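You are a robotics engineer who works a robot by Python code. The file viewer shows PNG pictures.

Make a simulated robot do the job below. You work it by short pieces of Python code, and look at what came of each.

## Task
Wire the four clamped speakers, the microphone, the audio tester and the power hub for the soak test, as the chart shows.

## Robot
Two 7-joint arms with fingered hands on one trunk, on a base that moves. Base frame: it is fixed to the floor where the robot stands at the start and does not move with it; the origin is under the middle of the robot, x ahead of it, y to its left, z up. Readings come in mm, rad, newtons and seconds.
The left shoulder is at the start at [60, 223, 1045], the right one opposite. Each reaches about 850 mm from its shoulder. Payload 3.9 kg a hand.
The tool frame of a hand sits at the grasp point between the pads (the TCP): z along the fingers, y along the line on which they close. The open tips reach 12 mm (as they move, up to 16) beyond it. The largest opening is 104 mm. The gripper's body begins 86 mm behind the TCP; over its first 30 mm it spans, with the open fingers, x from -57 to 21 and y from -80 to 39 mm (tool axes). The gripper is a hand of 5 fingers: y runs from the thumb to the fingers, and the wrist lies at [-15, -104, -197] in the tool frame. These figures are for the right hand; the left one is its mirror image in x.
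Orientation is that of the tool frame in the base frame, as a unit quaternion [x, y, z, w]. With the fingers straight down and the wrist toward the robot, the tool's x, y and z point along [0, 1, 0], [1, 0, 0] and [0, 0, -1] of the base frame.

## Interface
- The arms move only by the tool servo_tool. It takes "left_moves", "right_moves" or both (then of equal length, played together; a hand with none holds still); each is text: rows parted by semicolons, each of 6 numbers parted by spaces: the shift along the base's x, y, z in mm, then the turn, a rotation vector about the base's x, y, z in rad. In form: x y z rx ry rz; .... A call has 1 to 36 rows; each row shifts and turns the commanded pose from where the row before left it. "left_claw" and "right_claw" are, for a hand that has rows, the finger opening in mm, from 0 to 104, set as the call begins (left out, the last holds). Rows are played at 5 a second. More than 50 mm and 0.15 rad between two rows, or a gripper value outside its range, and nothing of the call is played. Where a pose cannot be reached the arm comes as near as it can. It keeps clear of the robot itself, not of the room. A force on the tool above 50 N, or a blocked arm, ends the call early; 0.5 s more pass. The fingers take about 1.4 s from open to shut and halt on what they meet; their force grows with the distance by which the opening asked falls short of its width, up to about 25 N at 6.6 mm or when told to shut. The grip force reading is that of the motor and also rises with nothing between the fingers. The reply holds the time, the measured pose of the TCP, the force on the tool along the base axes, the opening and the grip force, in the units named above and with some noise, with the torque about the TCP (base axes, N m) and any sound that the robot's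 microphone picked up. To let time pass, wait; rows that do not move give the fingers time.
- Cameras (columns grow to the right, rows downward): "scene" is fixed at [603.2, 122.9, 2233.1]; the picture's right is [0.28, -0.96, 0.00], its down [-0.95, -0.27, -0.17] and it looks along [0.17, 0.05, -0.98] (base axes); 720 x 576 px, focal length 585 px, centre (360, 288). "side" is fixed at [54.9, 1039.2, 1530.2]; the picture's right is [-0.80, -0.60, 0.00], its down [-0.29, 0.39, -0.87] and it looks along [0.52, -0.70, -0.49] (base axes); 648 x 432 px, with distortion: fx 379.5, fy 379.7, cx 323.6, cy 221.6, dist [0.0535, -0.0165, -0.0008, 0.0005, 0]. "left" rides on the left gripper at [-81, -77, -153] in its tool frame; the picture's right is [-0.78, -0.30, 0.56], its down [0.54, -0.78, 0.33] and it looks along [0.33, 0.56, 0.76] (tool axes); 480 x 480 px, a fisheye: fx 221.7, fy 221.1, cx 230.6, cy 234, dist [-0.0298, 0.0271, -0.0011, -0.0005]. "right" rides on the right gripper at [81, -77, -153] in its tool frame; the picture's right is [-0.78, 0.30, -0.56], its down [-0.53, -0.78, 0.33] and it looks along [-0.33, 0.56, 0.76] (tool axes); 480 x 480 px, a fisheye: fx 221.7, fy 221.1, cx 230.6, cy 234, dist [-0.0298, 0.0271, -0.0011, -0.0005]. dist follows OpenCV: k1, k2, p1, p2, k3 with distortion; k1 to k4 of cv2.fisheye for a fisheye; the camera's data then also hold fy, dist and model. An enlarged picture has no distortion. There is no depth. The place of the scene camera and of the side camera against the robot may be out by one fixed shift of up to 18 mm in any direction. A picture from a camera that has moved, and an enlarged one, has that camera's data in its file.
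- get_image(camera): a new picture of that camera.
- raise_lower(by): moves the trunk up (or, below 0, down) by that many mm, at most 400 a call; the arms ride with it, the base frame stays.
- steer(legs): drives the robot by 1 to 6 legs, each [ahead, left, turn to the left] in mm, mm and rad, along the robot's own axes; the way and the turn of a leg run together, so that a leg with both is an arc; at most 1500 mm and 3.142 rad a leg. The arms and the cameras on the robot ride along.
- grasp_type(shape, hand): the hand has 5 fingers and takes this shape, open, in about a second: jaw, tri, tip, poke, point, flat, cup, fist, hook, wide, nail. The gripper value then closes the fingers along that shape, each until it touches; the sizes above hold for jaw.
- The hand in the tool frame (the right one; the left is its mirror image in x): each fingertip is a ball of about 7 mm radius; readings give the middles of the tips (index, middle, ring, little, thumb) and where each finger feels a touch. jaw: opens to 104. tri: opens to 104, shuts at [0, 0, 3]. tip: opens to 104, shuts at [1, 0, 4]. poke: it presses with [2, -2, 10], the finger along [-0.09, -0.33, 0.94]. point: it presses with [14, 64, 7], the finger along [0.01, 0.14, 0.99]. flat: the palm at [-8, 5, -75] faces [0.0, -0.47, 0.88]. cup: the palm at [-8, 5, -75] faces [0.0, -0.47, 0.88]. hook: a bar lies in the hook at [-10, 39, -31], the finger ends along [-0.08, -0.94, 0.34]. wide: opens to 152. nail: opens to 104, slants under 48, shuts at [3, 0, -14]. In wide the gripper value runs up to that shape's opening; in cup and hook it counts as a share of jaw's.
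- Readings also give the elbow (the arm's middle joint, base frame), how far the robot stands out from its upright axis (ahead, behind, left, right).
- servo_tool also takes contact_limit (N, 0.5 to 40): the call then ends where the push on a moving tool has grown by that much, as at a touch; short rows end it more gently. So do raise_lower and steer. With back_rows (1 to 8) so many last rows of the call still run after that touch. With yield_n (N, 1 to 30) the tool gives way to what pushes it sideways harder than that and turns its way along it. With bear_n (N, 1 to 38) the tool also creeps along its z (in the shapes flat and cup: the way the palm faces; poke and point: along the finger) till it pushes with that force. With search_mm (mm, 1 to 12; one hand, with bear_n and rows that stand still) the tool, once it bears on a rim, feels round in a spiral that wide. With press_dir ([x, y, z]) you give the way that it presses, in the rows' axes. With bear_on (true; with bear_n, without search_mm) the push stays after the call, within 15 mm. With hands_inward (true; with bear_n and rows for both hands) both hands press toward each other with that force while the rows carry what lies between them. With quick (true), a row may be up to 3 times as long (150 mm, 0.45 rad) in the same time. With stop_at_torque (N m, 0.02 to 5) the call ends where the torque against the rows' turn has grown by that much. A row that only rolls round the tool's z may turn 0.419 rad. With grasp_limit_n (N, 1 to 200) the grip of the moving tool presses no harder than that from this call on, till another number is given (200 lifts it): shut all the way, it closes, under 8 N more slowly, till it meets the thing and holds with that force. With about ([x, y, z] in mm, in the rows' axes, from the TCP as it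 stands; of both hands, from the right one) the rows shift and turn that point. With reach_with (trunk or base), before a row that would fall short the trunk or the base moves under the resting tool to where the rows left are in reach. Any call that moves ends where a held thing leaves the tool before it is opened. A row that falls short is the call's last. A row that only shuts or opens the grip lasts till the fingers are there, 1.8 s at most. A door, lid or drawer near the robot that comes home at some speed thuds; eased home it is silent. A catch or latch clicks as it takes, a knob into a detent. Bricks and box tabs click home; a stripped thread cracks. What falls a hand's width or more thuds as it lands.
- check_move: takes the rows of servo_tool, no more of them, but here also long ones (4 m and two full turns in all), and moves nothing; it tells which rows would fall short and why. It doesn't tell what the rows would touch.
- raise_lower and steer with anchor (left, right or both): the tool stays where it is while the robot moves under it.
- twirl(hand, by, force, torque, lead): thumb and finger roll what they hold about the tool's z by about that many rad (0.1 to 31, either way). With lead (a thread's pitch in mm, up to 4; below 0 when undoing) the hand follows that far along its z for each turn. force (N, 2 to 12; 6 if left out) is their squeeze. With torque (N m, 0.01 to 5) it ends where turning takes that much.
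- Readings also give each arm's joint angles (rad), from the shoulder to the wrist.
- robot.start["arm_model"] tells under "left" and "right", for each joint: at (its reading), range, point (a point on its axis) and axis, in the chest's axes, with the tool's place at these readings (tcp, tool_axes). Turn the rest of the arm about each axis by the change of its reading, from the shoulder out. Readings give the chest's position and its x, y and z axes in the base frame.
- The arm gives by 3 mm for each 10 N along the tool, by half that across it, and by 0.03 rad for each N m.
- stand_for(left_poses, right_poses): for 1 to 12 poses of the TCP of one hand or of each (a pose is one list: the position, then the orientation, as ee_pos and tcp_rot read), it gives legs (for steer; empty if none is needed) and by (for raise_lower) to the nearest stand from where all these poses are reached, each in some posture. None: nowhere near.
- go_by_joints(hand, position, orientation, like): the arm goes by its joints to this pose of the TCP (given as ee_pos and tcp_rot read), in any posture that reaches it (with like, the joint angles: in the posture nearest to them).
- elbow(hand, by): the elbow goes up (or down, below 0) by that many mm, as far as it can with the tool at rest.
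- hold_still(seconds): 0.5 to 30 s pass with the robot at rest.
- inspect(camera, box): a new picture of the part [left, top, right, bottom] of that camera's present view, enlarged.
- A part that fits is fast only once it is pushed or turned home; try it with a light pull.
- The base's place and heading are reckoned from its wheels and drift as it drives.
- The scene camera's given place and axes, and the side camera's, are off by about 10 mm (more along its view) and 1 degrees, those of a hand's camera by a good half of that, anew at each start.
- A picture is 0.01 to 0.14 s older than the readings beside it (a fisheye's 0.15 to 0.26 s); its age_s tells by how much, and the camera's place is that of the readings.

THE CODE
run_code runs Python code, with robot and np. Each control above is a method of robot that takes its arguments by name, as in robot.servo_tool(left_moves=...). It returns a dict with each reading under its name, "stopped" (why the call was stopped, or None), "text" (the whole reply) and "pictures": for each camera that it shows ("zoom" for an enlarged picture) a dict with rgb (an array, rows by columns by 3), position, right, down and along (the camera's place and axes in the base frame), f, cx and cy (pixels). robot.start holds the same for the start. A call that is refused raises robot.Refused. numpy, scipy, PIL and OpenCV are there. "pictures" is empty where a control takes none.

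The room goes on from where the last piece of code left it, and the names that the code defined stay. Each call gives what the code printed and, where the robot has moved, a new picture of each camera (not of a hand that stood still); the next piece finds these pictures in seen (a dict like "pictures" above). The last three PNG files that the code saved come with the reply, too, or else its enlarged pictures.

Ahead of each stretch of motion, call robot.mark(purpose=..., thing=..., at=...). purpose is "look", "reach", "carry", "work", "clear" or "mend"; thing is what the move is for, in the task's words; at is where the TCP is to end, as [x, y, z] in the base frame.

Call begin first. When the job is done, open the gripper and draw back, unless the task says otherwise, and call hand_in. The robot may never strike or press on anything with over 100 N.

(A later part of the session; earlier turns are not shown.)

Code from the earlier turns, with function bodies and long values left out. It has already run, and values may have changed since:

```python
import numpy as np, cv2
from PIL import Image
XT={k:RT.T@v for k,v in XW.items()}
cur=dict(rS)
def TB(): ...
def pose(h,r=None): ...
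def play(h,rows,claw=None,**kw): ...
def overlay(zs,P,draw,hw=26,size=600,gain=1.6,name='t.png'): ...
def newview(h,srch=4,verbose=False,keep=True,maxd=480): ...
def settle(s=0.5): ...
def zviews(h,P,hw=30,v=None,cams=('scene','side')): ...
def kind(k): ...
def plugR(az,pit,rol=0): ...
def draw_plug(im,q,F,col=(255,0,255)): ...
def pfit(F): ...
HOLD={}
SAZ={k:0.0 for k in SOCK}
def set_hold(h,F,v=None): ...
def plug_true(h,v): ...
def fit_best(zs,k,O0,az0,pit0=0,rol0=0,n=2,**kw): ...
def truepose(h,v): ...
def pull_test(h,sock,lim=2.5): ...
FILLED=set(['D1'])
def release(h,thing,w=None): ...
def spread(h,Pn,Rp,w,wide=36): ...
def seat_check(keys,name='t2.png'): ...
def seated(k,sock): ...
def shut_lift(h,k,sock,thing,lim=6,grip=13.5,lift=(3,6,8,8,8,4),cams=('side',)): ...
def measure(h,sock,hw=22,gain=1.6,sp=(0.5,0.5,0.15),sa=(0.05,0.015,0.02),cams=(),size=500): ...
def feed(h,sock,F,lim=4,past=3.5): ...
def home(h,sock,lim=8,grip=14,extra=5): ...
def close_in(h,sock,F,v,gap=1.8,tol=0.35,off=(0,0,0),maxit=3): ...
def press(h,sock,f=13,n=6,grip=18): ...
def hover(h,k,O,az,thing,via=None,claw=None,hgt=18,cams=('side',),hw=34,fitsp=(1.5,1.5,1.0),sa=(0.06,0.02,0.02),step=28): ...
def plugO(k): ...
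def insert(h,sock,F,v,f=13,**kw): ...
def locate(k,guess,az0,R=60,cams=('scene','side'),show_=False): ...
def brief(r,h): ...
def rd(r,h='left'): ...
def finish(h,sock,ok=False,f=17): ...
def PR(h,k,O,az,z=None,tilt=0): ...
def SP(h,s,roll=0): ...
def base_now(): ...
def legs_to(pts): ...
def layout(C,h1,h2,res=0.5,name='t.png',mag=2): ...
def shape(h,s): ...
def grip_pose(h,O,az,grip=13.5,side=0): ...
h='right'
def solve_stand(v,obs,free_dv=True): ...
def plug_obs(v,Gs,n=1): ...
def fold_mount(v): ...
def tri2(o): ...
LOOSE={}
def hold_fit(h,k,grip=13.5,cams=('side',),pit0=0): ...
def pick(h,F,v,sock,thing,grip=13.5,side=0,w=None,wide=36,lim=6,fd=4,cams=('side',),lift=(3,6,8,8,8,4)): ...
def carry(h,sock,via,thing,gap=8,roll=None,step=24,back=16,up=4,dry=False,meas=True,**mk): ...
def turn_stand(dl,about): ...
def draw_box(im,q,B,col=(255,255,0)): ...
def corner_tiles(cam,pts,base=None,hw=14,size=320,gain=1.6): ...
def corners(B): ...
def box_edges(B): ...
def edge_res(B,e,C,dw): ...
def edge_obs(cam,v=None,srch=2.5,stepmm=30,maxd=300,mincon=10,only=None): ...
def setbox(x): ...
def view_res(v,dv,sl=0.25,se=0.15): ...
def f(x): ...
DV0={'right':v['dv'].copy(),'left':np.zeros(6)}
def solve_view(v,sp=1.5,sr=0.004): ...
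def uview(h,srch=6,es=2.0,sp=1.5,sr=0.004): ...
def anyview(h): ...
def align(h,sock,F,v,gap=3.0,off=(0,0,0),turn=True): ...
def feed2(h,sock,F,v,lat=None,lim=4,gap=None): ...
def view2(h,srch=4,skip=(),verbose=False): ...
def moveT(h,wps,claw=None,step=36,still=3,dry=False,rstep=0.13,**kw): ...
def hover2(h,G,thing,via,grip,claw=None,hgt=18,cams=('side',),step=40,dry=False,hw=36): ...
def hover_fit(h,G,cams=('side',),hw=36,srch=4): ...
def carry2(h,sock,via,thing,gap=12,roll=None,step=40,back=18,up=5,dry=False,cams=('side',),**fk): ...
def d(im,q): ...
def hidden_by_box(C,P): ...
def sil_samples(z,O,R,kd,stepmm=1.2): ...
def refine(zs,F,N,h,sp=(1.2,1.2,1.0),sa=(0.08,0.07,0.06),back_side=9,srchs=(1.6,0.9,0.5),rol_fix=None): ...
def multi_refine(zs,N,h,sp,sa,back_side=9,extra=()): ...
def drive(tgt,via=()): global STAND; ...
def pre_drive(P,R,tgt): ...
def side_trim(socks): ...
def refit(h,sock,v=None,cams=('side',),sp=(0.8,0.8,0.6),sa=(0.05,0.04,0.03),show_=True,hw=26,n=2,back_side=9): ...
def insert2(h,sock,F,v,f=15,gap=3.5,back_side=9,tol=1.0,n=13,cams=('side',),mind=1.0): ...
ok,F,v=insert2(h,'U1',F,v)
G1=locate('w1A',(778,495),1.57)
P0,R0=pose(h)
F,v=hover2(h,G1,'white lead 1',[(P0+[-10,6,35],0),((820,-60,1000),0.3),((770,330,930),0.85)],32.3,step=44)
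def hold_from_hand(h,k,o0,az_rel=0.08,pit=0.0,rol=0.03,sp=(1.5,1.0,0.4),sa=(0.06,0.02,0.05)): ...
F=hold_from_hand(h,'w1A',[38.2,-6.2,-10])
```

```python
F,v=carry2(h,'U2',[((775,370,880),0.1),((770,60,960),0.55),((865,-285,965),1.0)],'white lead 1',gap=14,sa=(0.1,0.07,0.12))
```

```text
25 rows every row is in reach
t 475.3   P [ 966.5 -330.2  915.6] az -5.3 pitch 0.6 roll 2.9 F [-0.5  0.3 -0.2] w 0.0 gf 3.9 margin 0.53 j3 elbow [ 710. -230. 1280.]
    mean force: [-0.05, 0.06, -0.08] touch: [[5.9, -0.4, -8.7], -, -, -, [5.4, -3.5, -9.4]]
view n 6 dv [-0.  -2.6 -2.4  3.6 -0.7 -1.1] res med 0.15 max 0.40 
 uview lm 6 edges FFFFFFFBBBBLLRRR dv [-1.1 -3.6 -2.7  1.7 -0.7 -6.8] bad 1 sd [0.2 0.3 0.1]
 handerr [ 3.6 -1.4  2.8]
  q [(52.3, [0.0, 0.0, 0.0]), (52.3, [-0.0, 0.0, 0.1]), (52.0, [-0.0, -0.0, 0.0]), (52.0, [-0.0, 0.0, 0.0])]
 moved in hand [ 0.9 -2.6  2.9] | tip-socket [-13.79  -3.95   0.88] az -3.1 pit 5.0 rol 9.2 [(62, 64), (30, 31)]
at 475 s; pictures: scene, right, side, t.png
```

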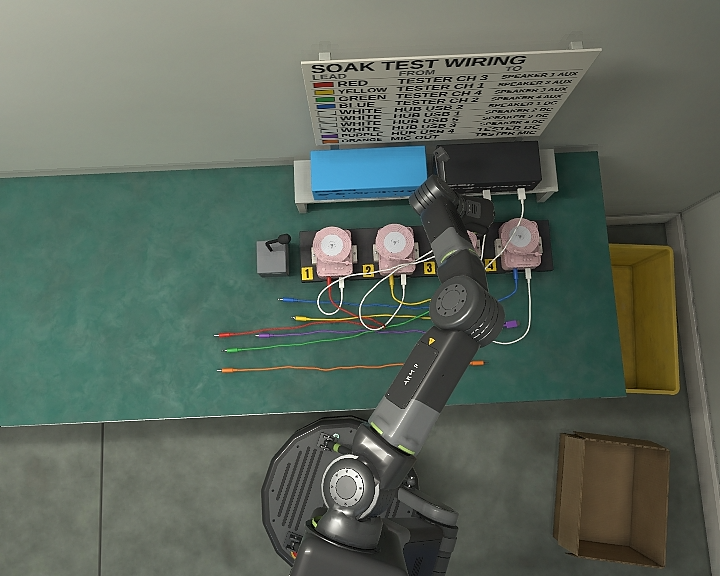

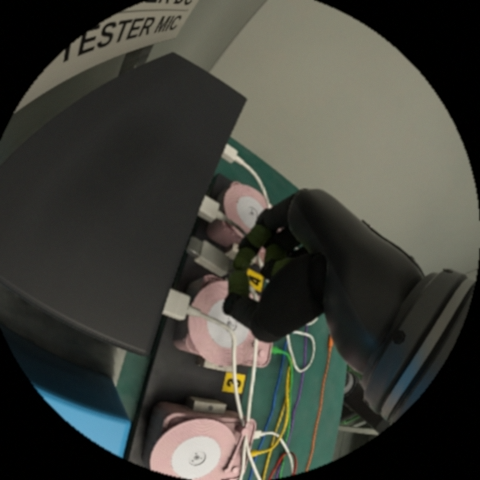

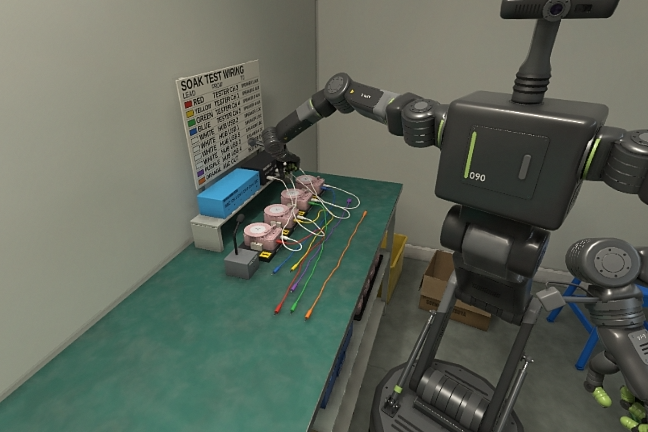

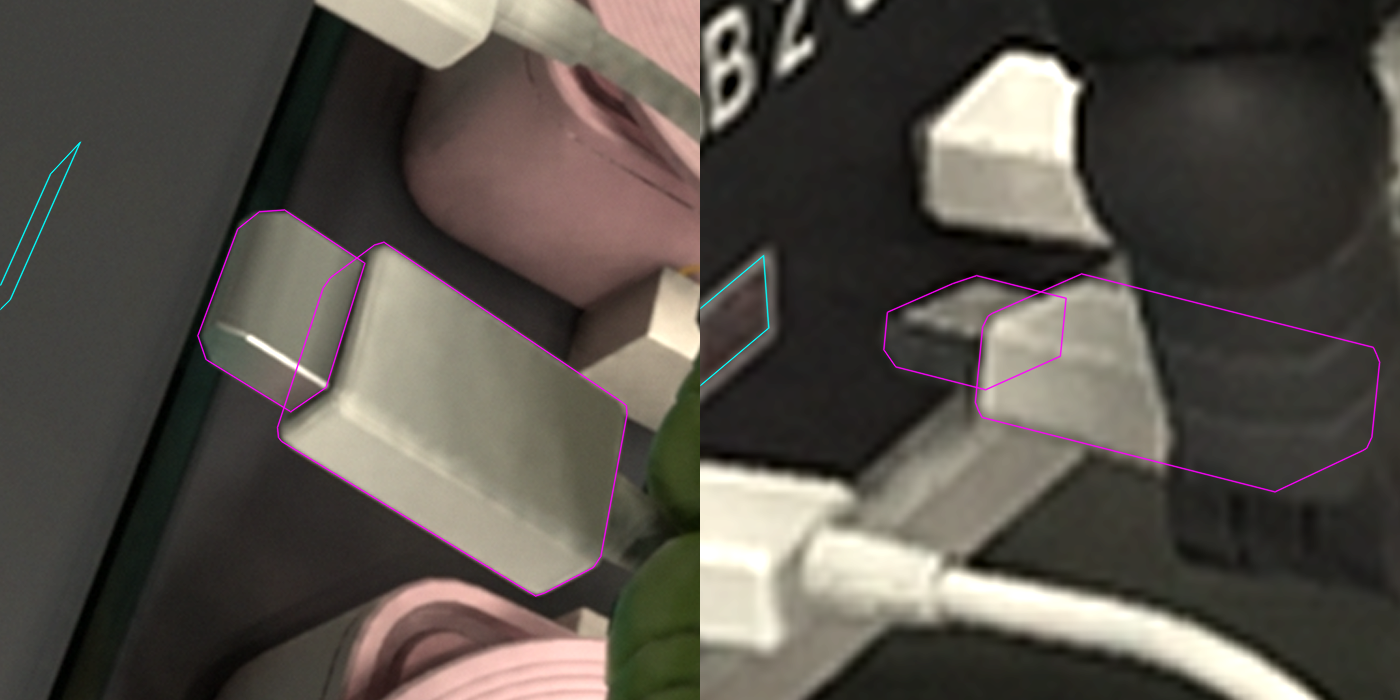

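```python
G=dict(F);G['rol']=F['rol']-0.03
align(h,'U2',G,v,gap=3.5)
F,v=refit(h,'U2',sp=(0.8,0.6,0.6),sa=(0.05,0.06,0.05));print(cur['right_touch'])
```

```text
t 476.6   P [ 975.1 -329.4  920.4] az -2.7 pitch -3.8 roll 10.8 F [-0.1 -0.1 -0.9] w 0.0 gf 3.6 margin 0.51 j3 elbow [ 729. -201. 1268.]
view n 4 dv [ 0.7  0.4 -0.3 -1.4  1.  -3.5] res med 0.12 max 0.19 
 uview lm 4 edges FFFFFFFBBBBBRRRF dv [ 0.5 -1.  -3.3  1.8 -2.8 -9.4] bad 0 sd [0.2 0.5 0.2]
  q [(23.7, [0.0, 0.0, 0.0]), (23.7, [0.0, 0.0, -0.0]), (23.7, [0.0, -0.0, -0.1]), (23.6, [0.0, -0.0, -0.0])]
 moved in hand [ 0.1 -0.1  0.9] | tip-socket [-4.77  2.69  1.53] az 0.2 pit 2.3 rol 3.5 [(26, 26), (20, 21)]
[[5.0, -0.2, -8.4], None, None, None, [5.4, -3.7, -8.8]]
at 477 s; pictures: scene, right, side, t.png
```

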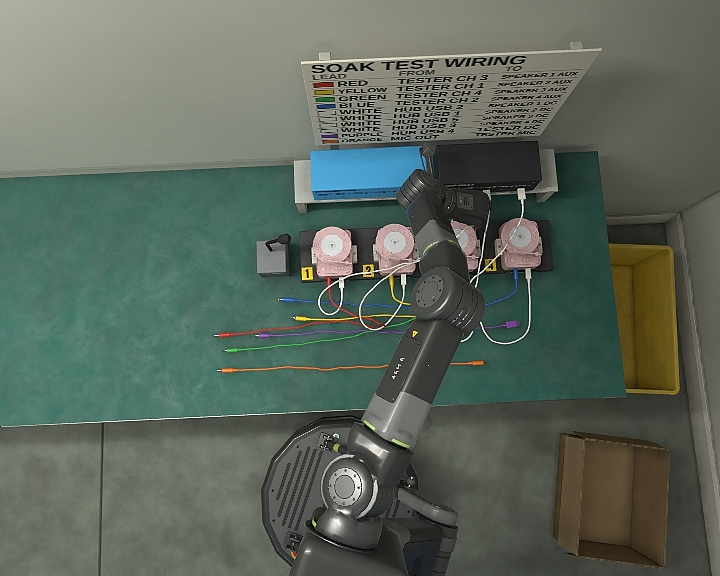

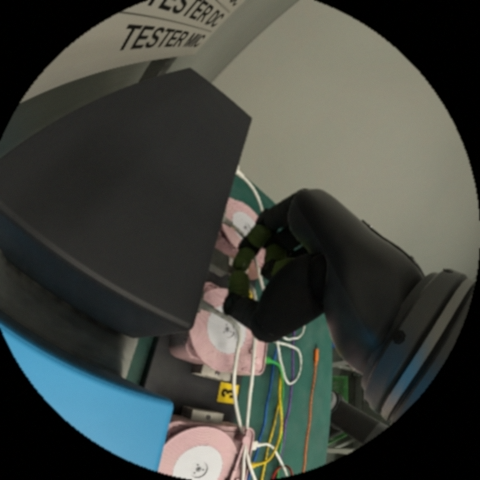

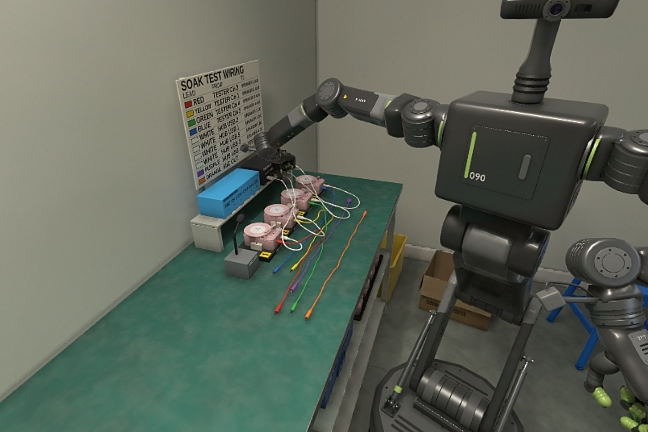

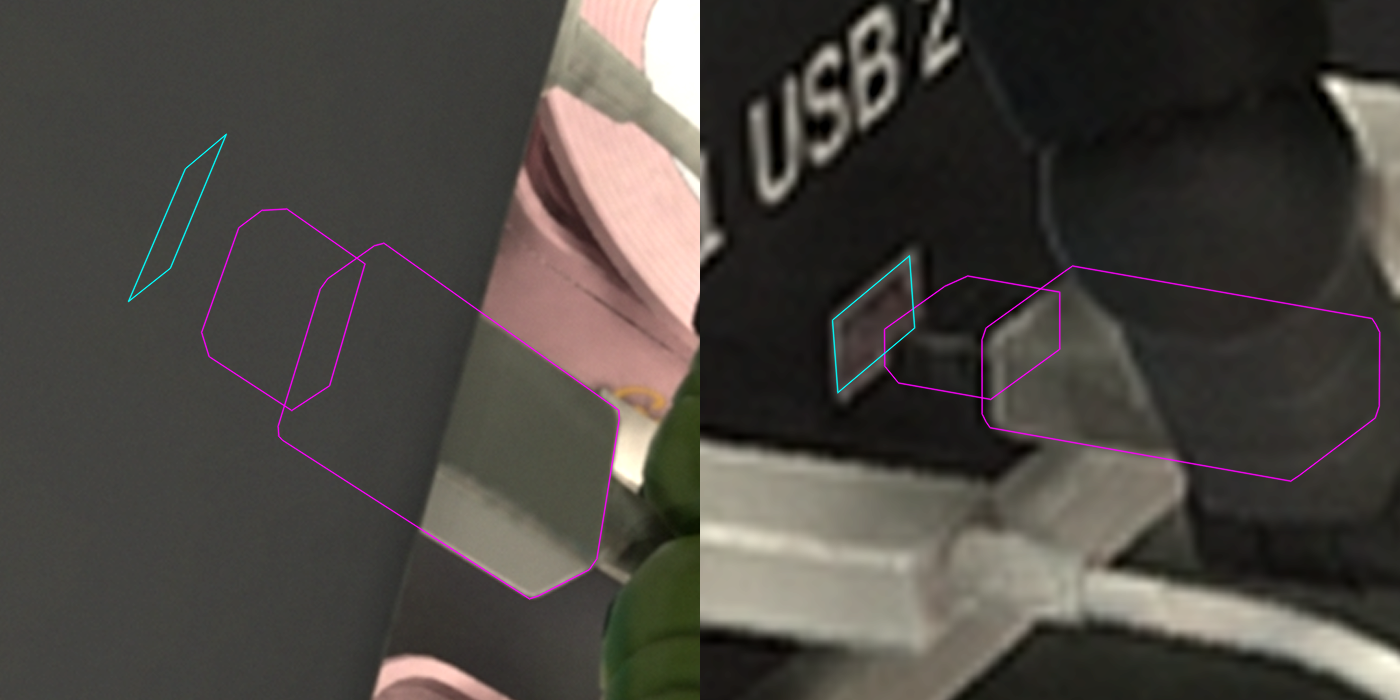

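```python
align(h,'U2',F,v,gap=2.8,turn=False,off=(0,0.4,0.0))
F,v=refit(h,'U2',sp=(0.8,0.6,0.6),sa=(0.05,0.06,0.05));print(cur['right_touch'])
```

```text
t 477.5   P [ 978.6 -330.6  918. ] az -2.6 pitch -3.8 roll 10.6 F [ 0.2 -0.3  0.4] w 0.0 gf 3.4 margin 0.49 j3 elbow [ 730. -198. 1268.]
view n 4 dv [ 0.4  0.3 -0.2 -1.3  0.2 -1.6] res med 0.10 max 0.15 
 uview lm 4 edges FFFFFFFBBBBBBRRRF dv [ 0.1 -1.5 -3.2  0.9 -1.6 -5.4] bad 0 sd [0.2 0.5 0.2]
  q [(18.8, [0.0, 0.0, 0.0]), (18.8, [-0.0, 0.0, -0.0]), (18.8, [0.0, -0.0, -0.0]), (18.8, [-0.0, -0.0, -0.0])]
 moved in hand [ 0.   0.4 -0.4] | tip-socket [-1.87  0.35 -0.39] az 0.8 pit 1.5 rol 2.6 [(15, 15), (21, 21)]
[[5.0, 0.5, -8.8], None, None, None, [5.4, -4.2, -8.8]]
at 478 s; pictures: scene, right, side, t.png
```

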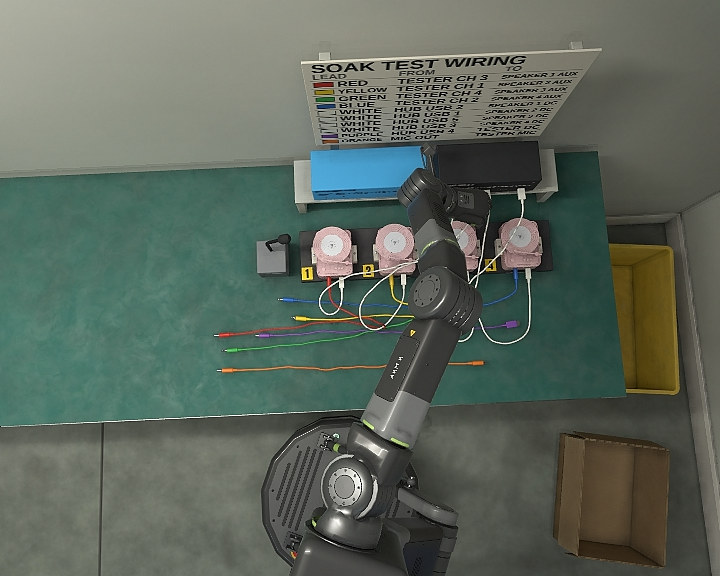

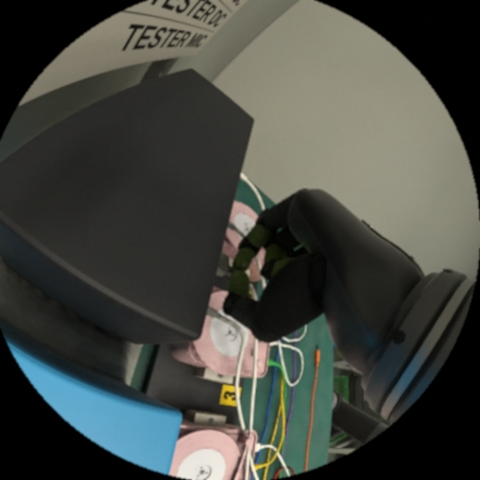

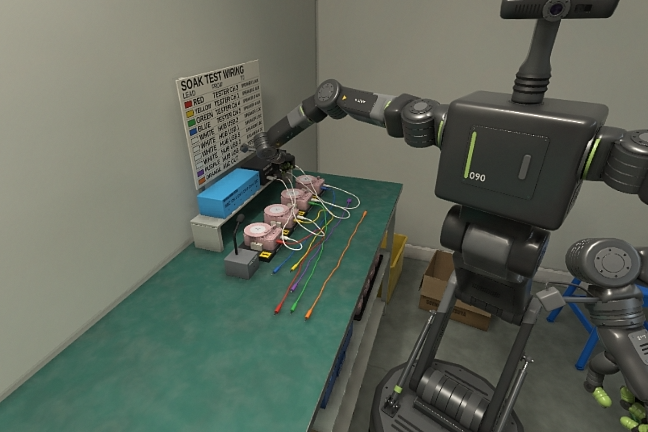

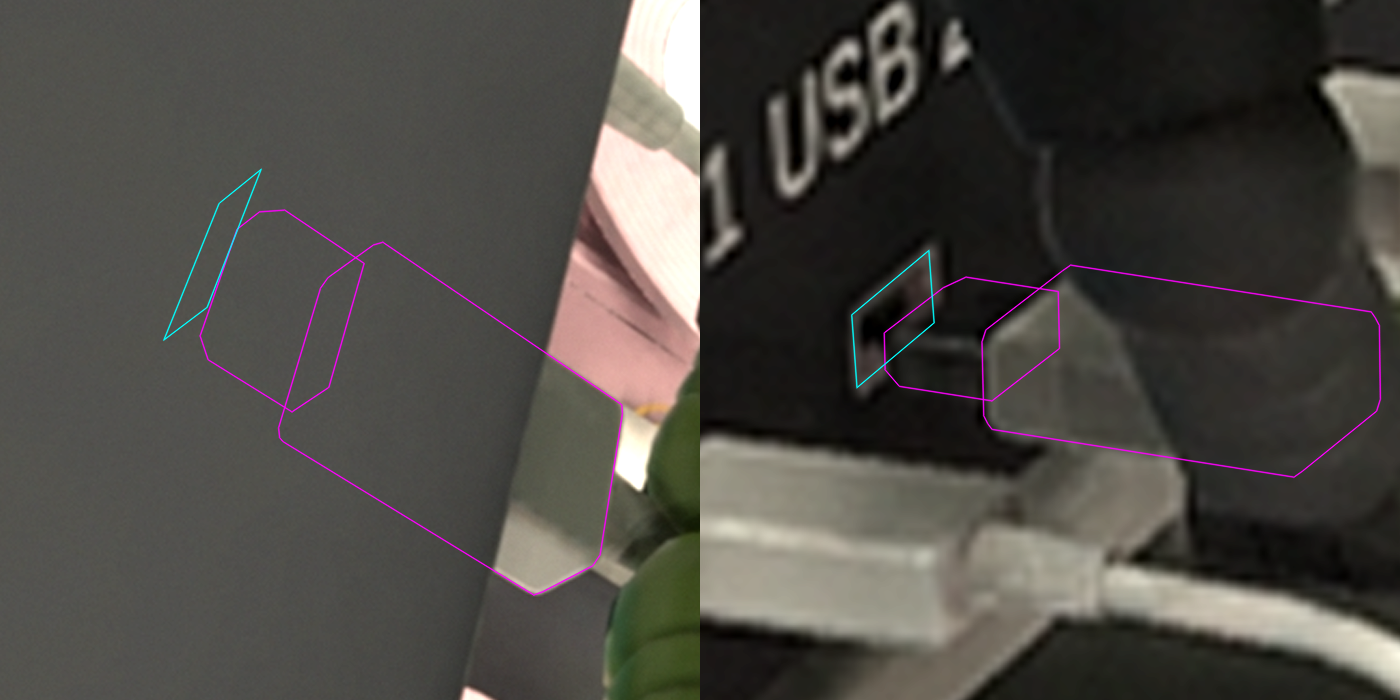

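```python
dep,sn=feed2(h,'U2',F,v,lat=(0,0.1,-0.4));settle()
F2,v2=refit(h,'U2',sp=(2.0,0.8,0.8),sa=(0.06,0.08,0.06));print(cur['right_touch'],cur['right_fingertips'])
```

```text
t 479.7 stopped in row 8 (right hand): the force on the tool changed  P [ 984.7 -333.6  917.1] az -2.6 pitch -3.6 roll 10.8 F [-2.2 -0.2 -0.4] w 0.0 gf 7.8 margin 0.47 j3 elbow [ 734. -193. 1260.]
    touch: [[3.6, 0.9, -8.5], -, -, -, [3.4, -5.1, -7.5]]
depth by hand 4.2
view n 6 dv [ 0.4 -0.7 -0.5 -1.3 -1.1 -8.3] res med 0.14 max 1.23 
 uview lm 6 edges FFFFFFFBBBBBBRRRF dv [ 0.8 -1.9 -3.   1.2 -1.8 -6.8] bad 2 sd [0.2 0.4 0.2]
  q [(7.1, [0.0, 0.0, 0.0]), (7.0, [0.0, -0.1, 0.0]), (6.9, [-0.1, 0.3, 0.1]), (6.8, [-0.1, 0.3, 0.1])]
 moved in hand [-1.2  0.5  0.8] | tip-socket [2.22 0.51 0.44] az 1.5 pit 2.8 rol 1.5 [(0, 0), (25, 25)]
[[4.1, 0.3, -9.1], None, None, None, [3.9, -3.9, -8.9]] [[3.9, 5.2, -12.9], [-7.7, -2.5, -56.9], [-24.1, -4.8, -63.5], [-36.9, -6.2, -68.5], [2.6, -8.9, -15.2]]
at 480 s; pictures: scene, right, side, t.png
```

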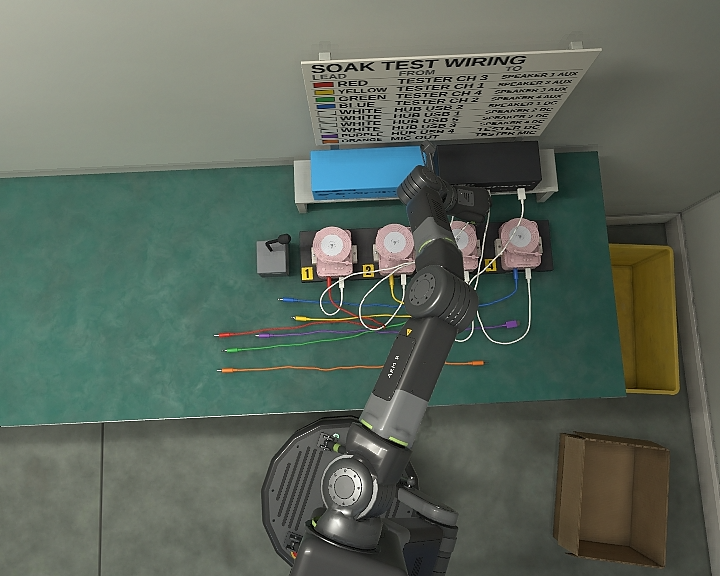

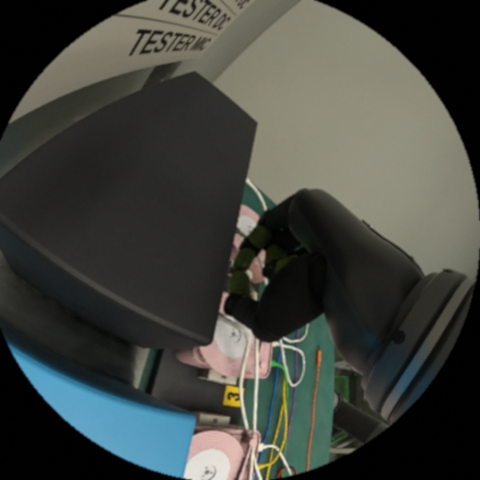

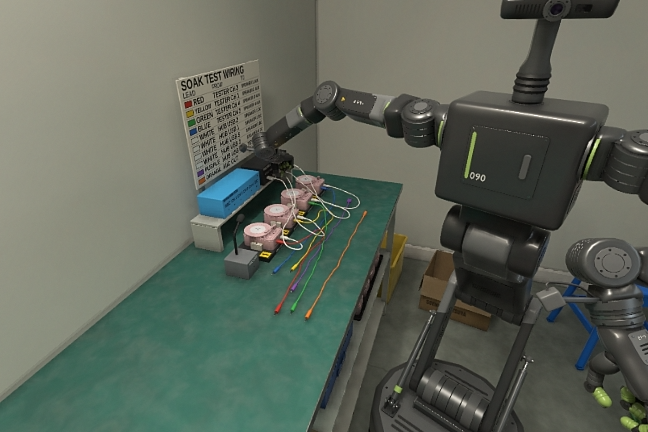

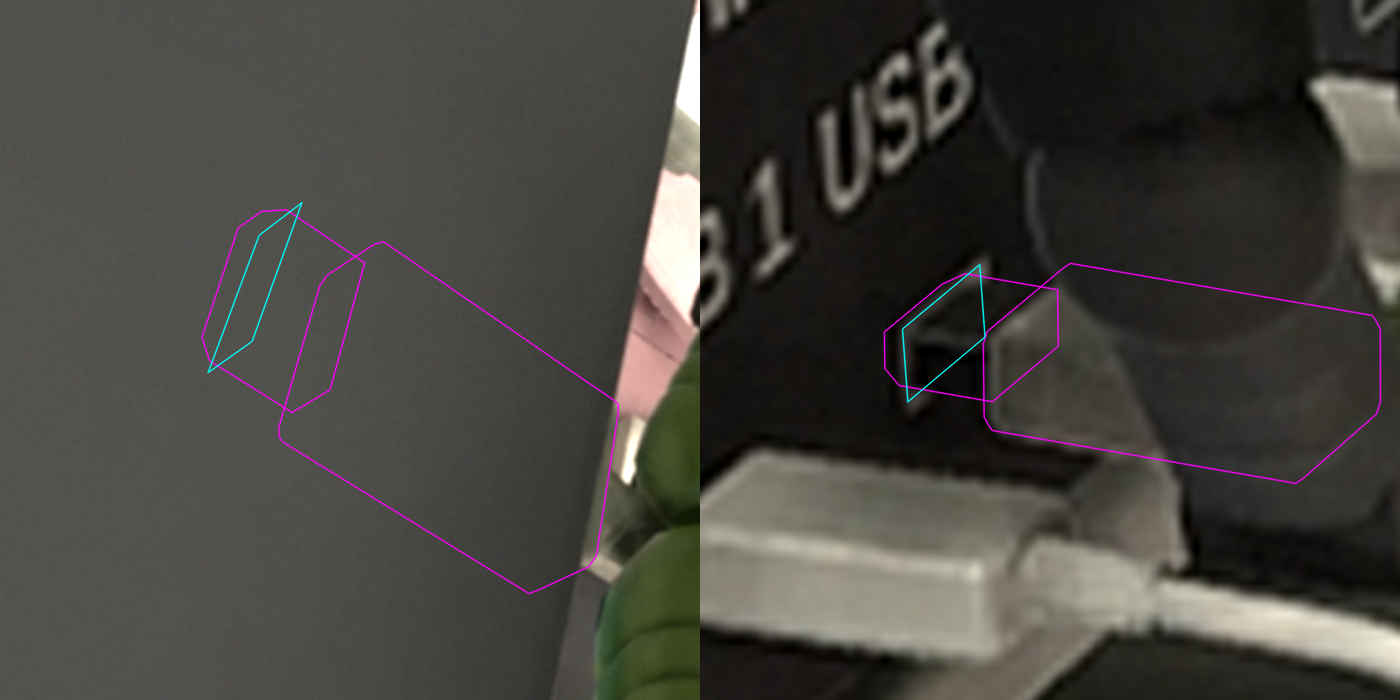

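```python
A=TB()[0];a=np.array([1.,0,0]);P,R=pose(h);ab=(A.T@(R@[3.5,-2,-8.5])).tolist()
rows=[np.r_[A.T@a*1.3,0,0,0]]*4+[np.r_[A.T@a*0.7,A.T@a*0.035]]*4
r=play(h,rows,contact_limit=13,about=ab,grasp_limit_n=25);rd(r,h);sn='snap' in r['text']
ok=press(h,'U2',15,n=12,grip=25) or sn;print(ok)
if ok:
    d_,f_=pull_test(h,'U2',1.5)
F2,v2=refit(h,'U2',sp=(3.0,0.8,0.8),sa=(0.06,0.08,0.15));print(cur['right_touch'])
```

```text
t 482.3   P [ 987.2 -330.2  916.8] az -2.1 pitch -4.3 roll 3.1 F [-11.4  -0.7  -0.3] w 0.0 gf 25.1 margin 0.45 j3 elbow [ 730. -200. 1263.]
    touch: [[2.0, -0.4, -6.8], -, -, -, [1.9, -3.2, -7.5]]
t 485.2  heard: snap  P [ 992.7 -330.3  919.5] az -2.1 pitch -4.3 roll 3.1 F [-14.1   1.3   1.6] w 0.0 gf 24.8 margin 0.42 j3 elbow [ 732. -190. 1259.]
    mean force: [-11.48, -3.53, 0.31] touch: [[2.3, -0.2, -6.5], -, -, -, [0.3, -4.0, -8.1]]
to home -3.3
True
t 486.5   P [ 991.9 -329.   917.7] az -1.9 pitch -4.0 roll 2.7 F [ 5.5 -0.7  0.5] w 0.0 gf 25.2 margin 0.47 j3 elbow [ 731. -200. 1261.]
    mean force: [-0.39, -0.05, 0.83] touch: [[4.7, -0.6, -7.7], -, -, -, [2.4, -4.2, -8.4]]
pull: moved -0.9 force 5.5
view n 5 dv [ 0.4 -0.4 -0.1 -1.1 -0.8 -5.2] res med 0.14 max 0.37 
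 uview lm 5 edges FFFFFFFBBBBBBBRRRF dv [ 0.6 -1.3 -2.4  1.1 -2.  -5.4] bad 0 sd [0.2 0.4 0.2]
  q [(15.0, [0.0, 0.0, 0.0]), (15.0, [-0.0, -0.0, 0.0]), (14.9, [-0.0, 0.1, 0.0]), (14.5, [-0.0, 0.0, -0.0])]
 moved in hand [-2.2  0.2  1. ] | tip-socket [8.15 1.24 1.16] az 1.1 pit 3.0 rol 1.9 [(0, 0), (26, 26)]
[[4.7, -0.6, -7.7], None, None, None, [2.4, -4.2, -8.4]]
at 487 s; pictures: scene, right, side, t.png
```

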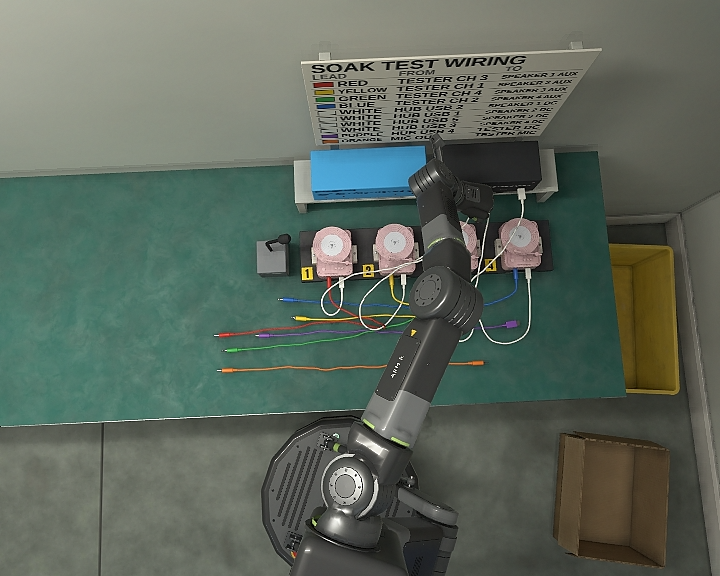

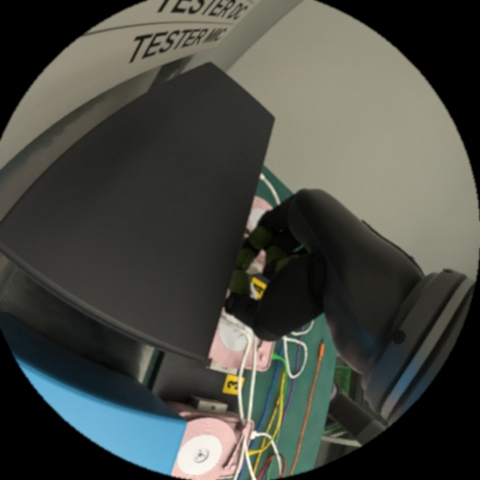

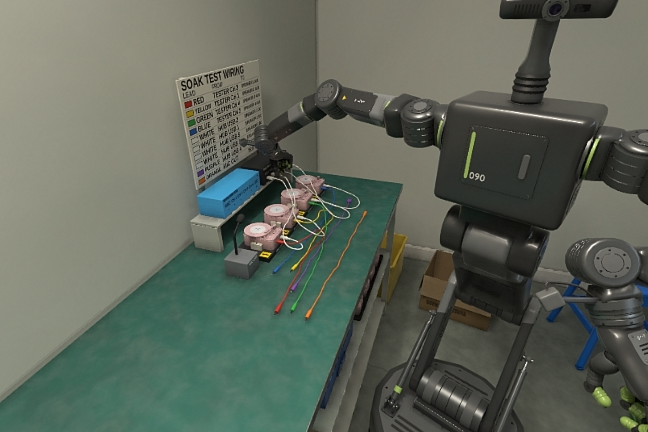

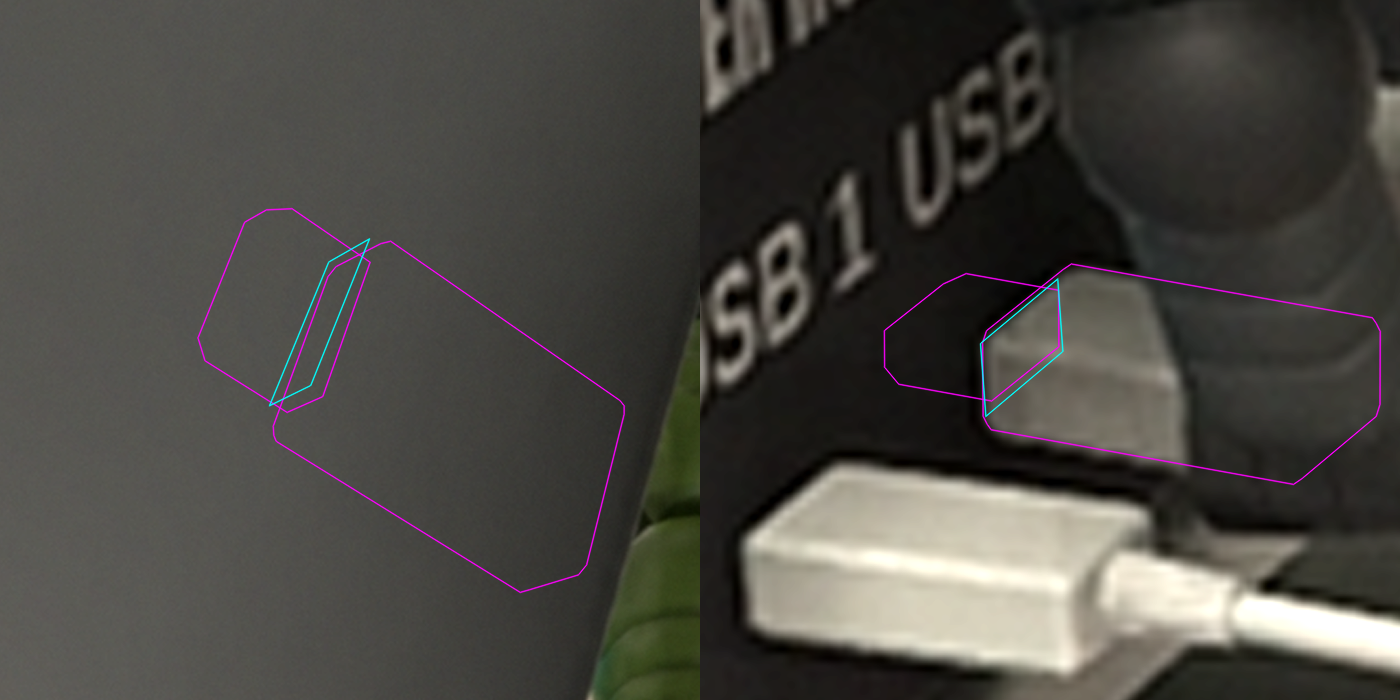

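```python
FILLED.add('U2');release(h,'white lead 1',w=12)
for k,g in [('grL',(700,250)),('reL',(735,270)),('orL',(652,258)),('puL',(731,170)),('yeL',(775,82)),('blL',(820,112))]: LOOSE[k]=locate(k,g,1.57)
layout((730,0,805),300,150,0.35,name='t3.png',mag=2.4)
P0,R0=pose(h)
F,v=hover2(h,LOOSE['grL'],'green lead',[(P0+[-8,0,35],0),((830,-120,1000),0.3),((730,140,930),0.85)],18,step=44,claw=None)
```

```text
t 488.1   P [ 990.4 -329.8  916.7] az -2.1 pitch -4.3 roll 2.9 F [-0.   0.2  0.2] w 13.4 gf 0.1 margin 0.46 j3 elbow [ 732. -200. 1263.]
 plug O [698.6 262.3 805.6] tip [698.07 275.87 805.67] az 92.2 pit 0.1 rol 0.0 score 71
 plug O [736.5 280.9 806. ] tip [735.96 294.47 805.85] az 92.1 pit -0.6 rol 0.0 score 87
 plug O [651.8 274.5 805.8] tip [652.01 288.06 805.81] az 89.0 pit -0.1 rol 0.0 score 81
 plug O [731.1 184.7 806.2] tip [731.3  193.73 806.09] az 88.6 pit -0.6 rol 0.0 score 80
 plug O [769.7  94.3 806.5] tip [771.45 107.81 806.28] az 82.7 pit -0.7 rol 0.0 score 69
 plug O [817.3 124.4 806.4] tip [818.93 137.9  806.24] az 83.1 pit -0.6 rol 0.0 score 78
20 rows every row is in reach
t 493.5   P [700.  242.4 811.5] az 92.1 pitch 0.2 roll -0.1 F [-0.7 -0.4  0.7] w 13.4 gf 0.1 margin 0.20 j5 elbow [ 747.  -10. 1136.]
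no landmarks
no landmarks
view: no landmarks
orL [ 0.9  1.4 -0. ] 45; grL [-0.1  1.5 -0. ] 40; reL [-1.1  0.8 -0. ] 41; 
pnp n 3 dv [ 1.1   0.27 -3.19] [ 0.001  0.001 -0.003] res {'PorL': 0.15, 'PgrL': 0.12, 'PreL': 0.25}
 plug O [698.6 262.7 805.8] tip [698.21 276.29 805.66] az 91.6 pit -0.4 rol 0.0 score 59
 expected [698.6 262.3 805.6] handerr [-1.4 -0.1  3.2]
at 494 s; pictures: scene, right, side, t3.png, t.png
```

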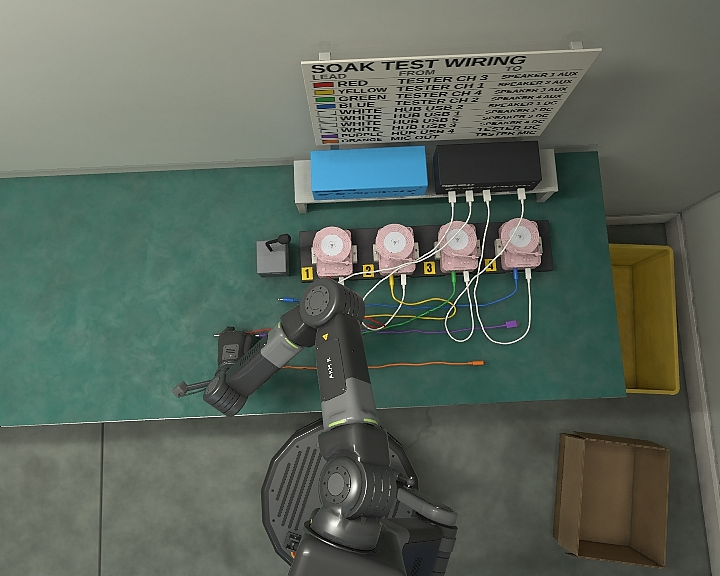

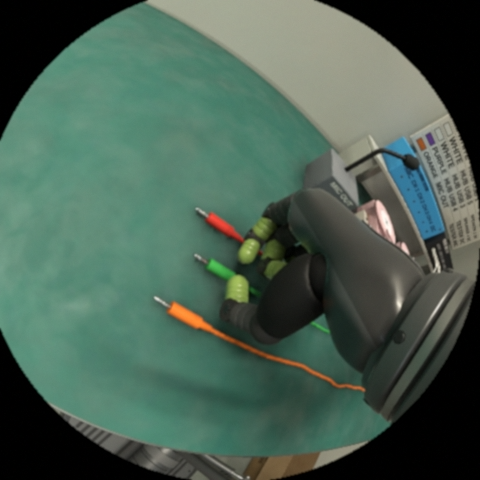

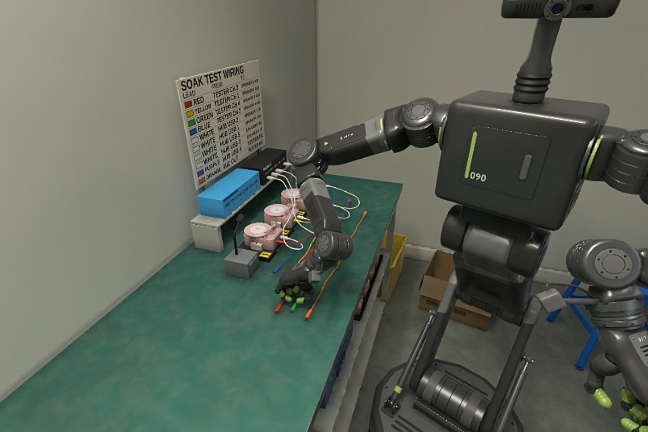

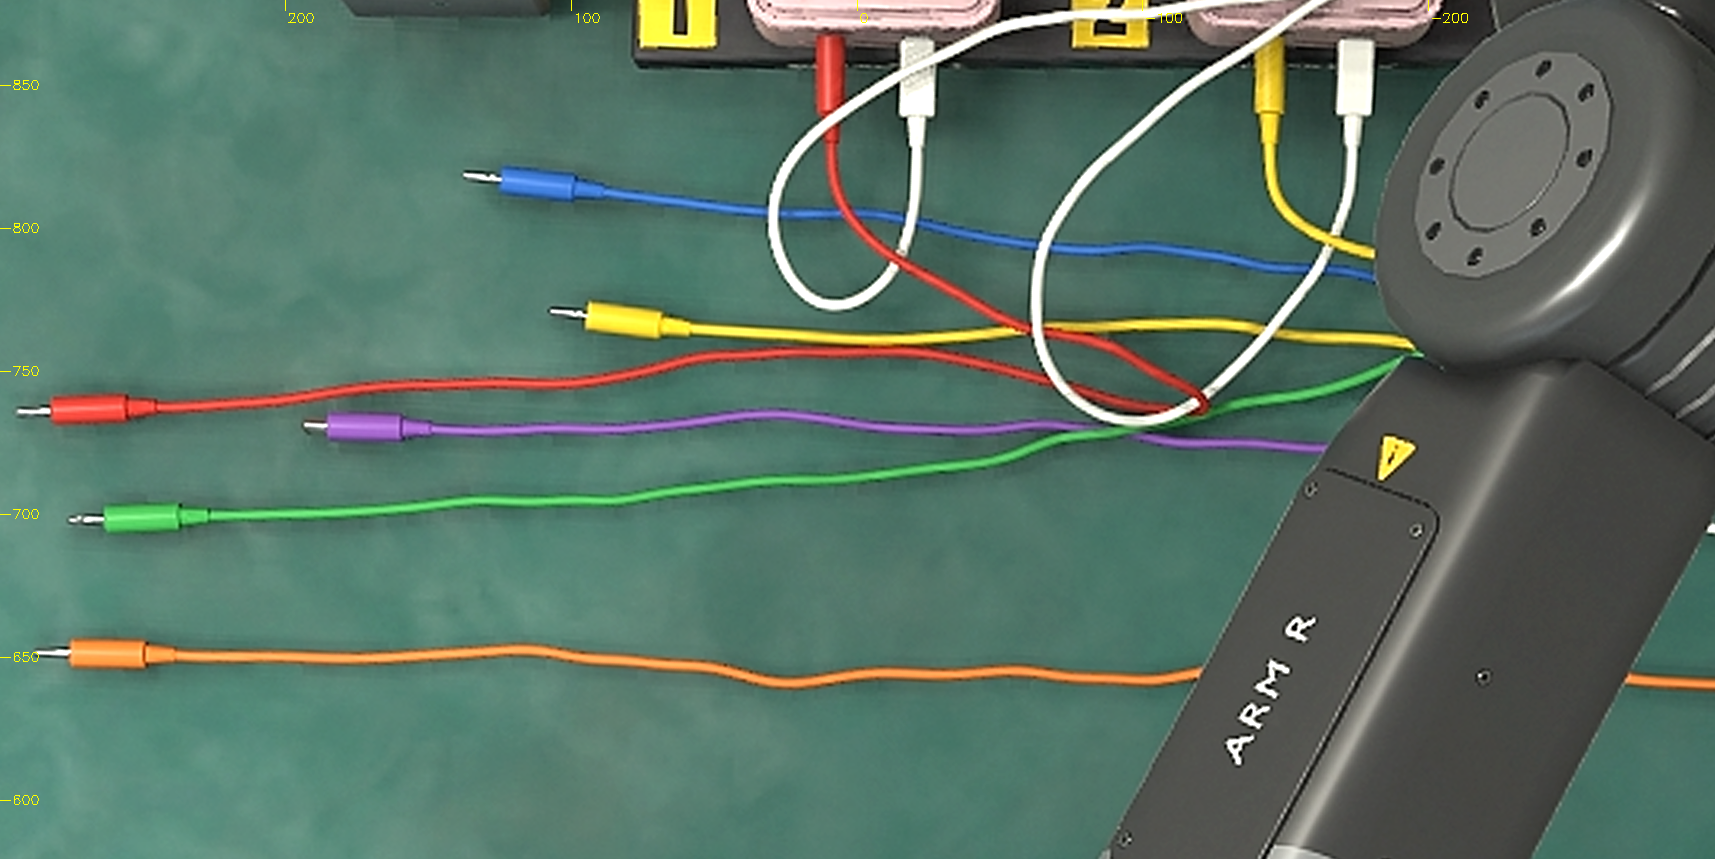

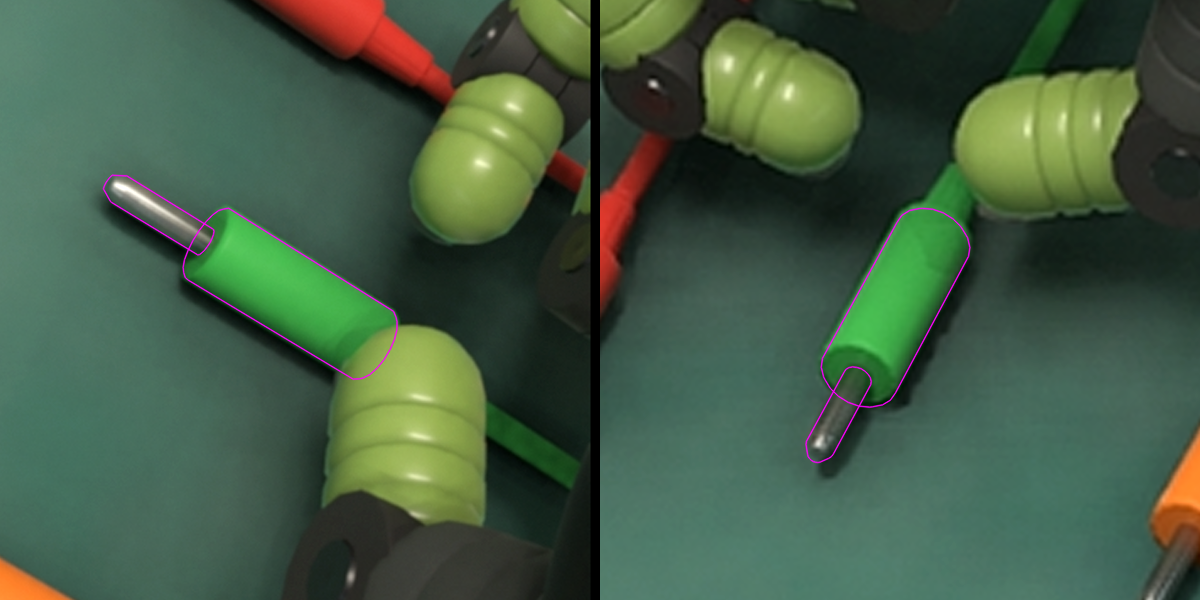

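```python
F=pick(h,F,v,'CH4','green lead',grip=18,w=14,lim=6,lift=(3,6,8,8,8))
```

```text
t 495.4   P [702.  240.5 795.4] az 91.9 pitch 0.2 roll -0.1 F [-0.2  0.1 -0.3] w 13.4 gf 0.0 margin 0.17 j5 elbow [ 745.   -6. 1131.]
t 496.9   P [702.8 241.3 794.4] az 91.9 pitch 0.4 roll 0.1 F [ 2.7 -0.4  3.9] w 12.9 gf 0.1 margin 0.17 j5 elbow [ 743.   -4. 1129.]
    mean force: [-0.03, -0.42, 1.94] touch: [[6.3, 13.7, -6.5], -, -, -, [1.5, -6.7, -12.9]]
t 498.7   P [700.7 241.  793.9] az 91.9 pitch 0.3 roll 0.1 F [-1.2 -0.2  1.8] w 34.8 gf 0.1 margin 0.17 j5 elbow [ 741.   -8. 1128.]
t 499.9   P [701.9 240.9 798.4] az 91.5 pitch 0.2 roll 0.0 F [ 0.4 -0.2  0.1] w 36.6 gf 0.1 margin 0.18 j5 elbow [ 743.   -7. 1130.]
t 501.1   P [700.9 242.1 798.9] az 91.9 pitch 0.1 roll -0.1 F [ 0.7  0.7 -0.2] w 18.3 gf 4.2 margin 0.18 j5 elbow [ 745.   -8. 1129.]
t 502.6   P [702.7 243.5 793.4] az 92.1 pitch 0.2 roll 0.1 F [ 0.1 -0.5  3.6] w 14.4 gf 0.0 margin 0.17 j5 elbow [ 739.   -9. 1126.]
    mean force: [0.19, 0.1, 1.37] touch: [[5.6, 14.6, -7.3], -, -, -, [1.7, -13.8, -7.3]]
t 504.4   P [702.5 243.4 793.1] az 92.1 pitch 0.2 roll 0.0 F [ 0.1 -1.3  4.4] w 6.4 gf 6.3 margin 0.17 j5 elbow [ 741.   -3. 1126.]
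    mean force: [1.09, -0.1, 3.45] touch: [[4.5, 7.6, -10.2], -, -, -, [3.4, -6.1, -14.8]]
t 506.1   P [702.6 241.3 823.2] az 91.9 pitch 0.1 roll -0.1 F [-0.1  0.4  0.3] w 6.1 gf 6.2 margin 0.21 j5 elbow [ 751.  -12. 1141.]
    mean force: [-0.24, -0.03, 0.09] touch: [[2.8, 4.4, -12.2], -, -, -, [2.8, -6.0, -13.9]]
no landmarks
no landmarks
view: no landmarks
orL [-0.9  2.3 -0. ] 22; reL [4.  2.3 0. ] 21; 
pnp n 2 dv [-0.11  2.67  9.08] [-0.005 -0.002 -0.003] res {'PorL': 0.12, 'PreL': 0.16}
 plug O [701.1 259.5 826.7] tip [700.44 273.04 826.39] az 92.9 pit -1.4 rol 0.0 score 39
 hold [ 21.7  -2.6 -11.3] [ 0.9 -1.4  0. ]
at 506 s; pictures: scene, right, side, t.png
```

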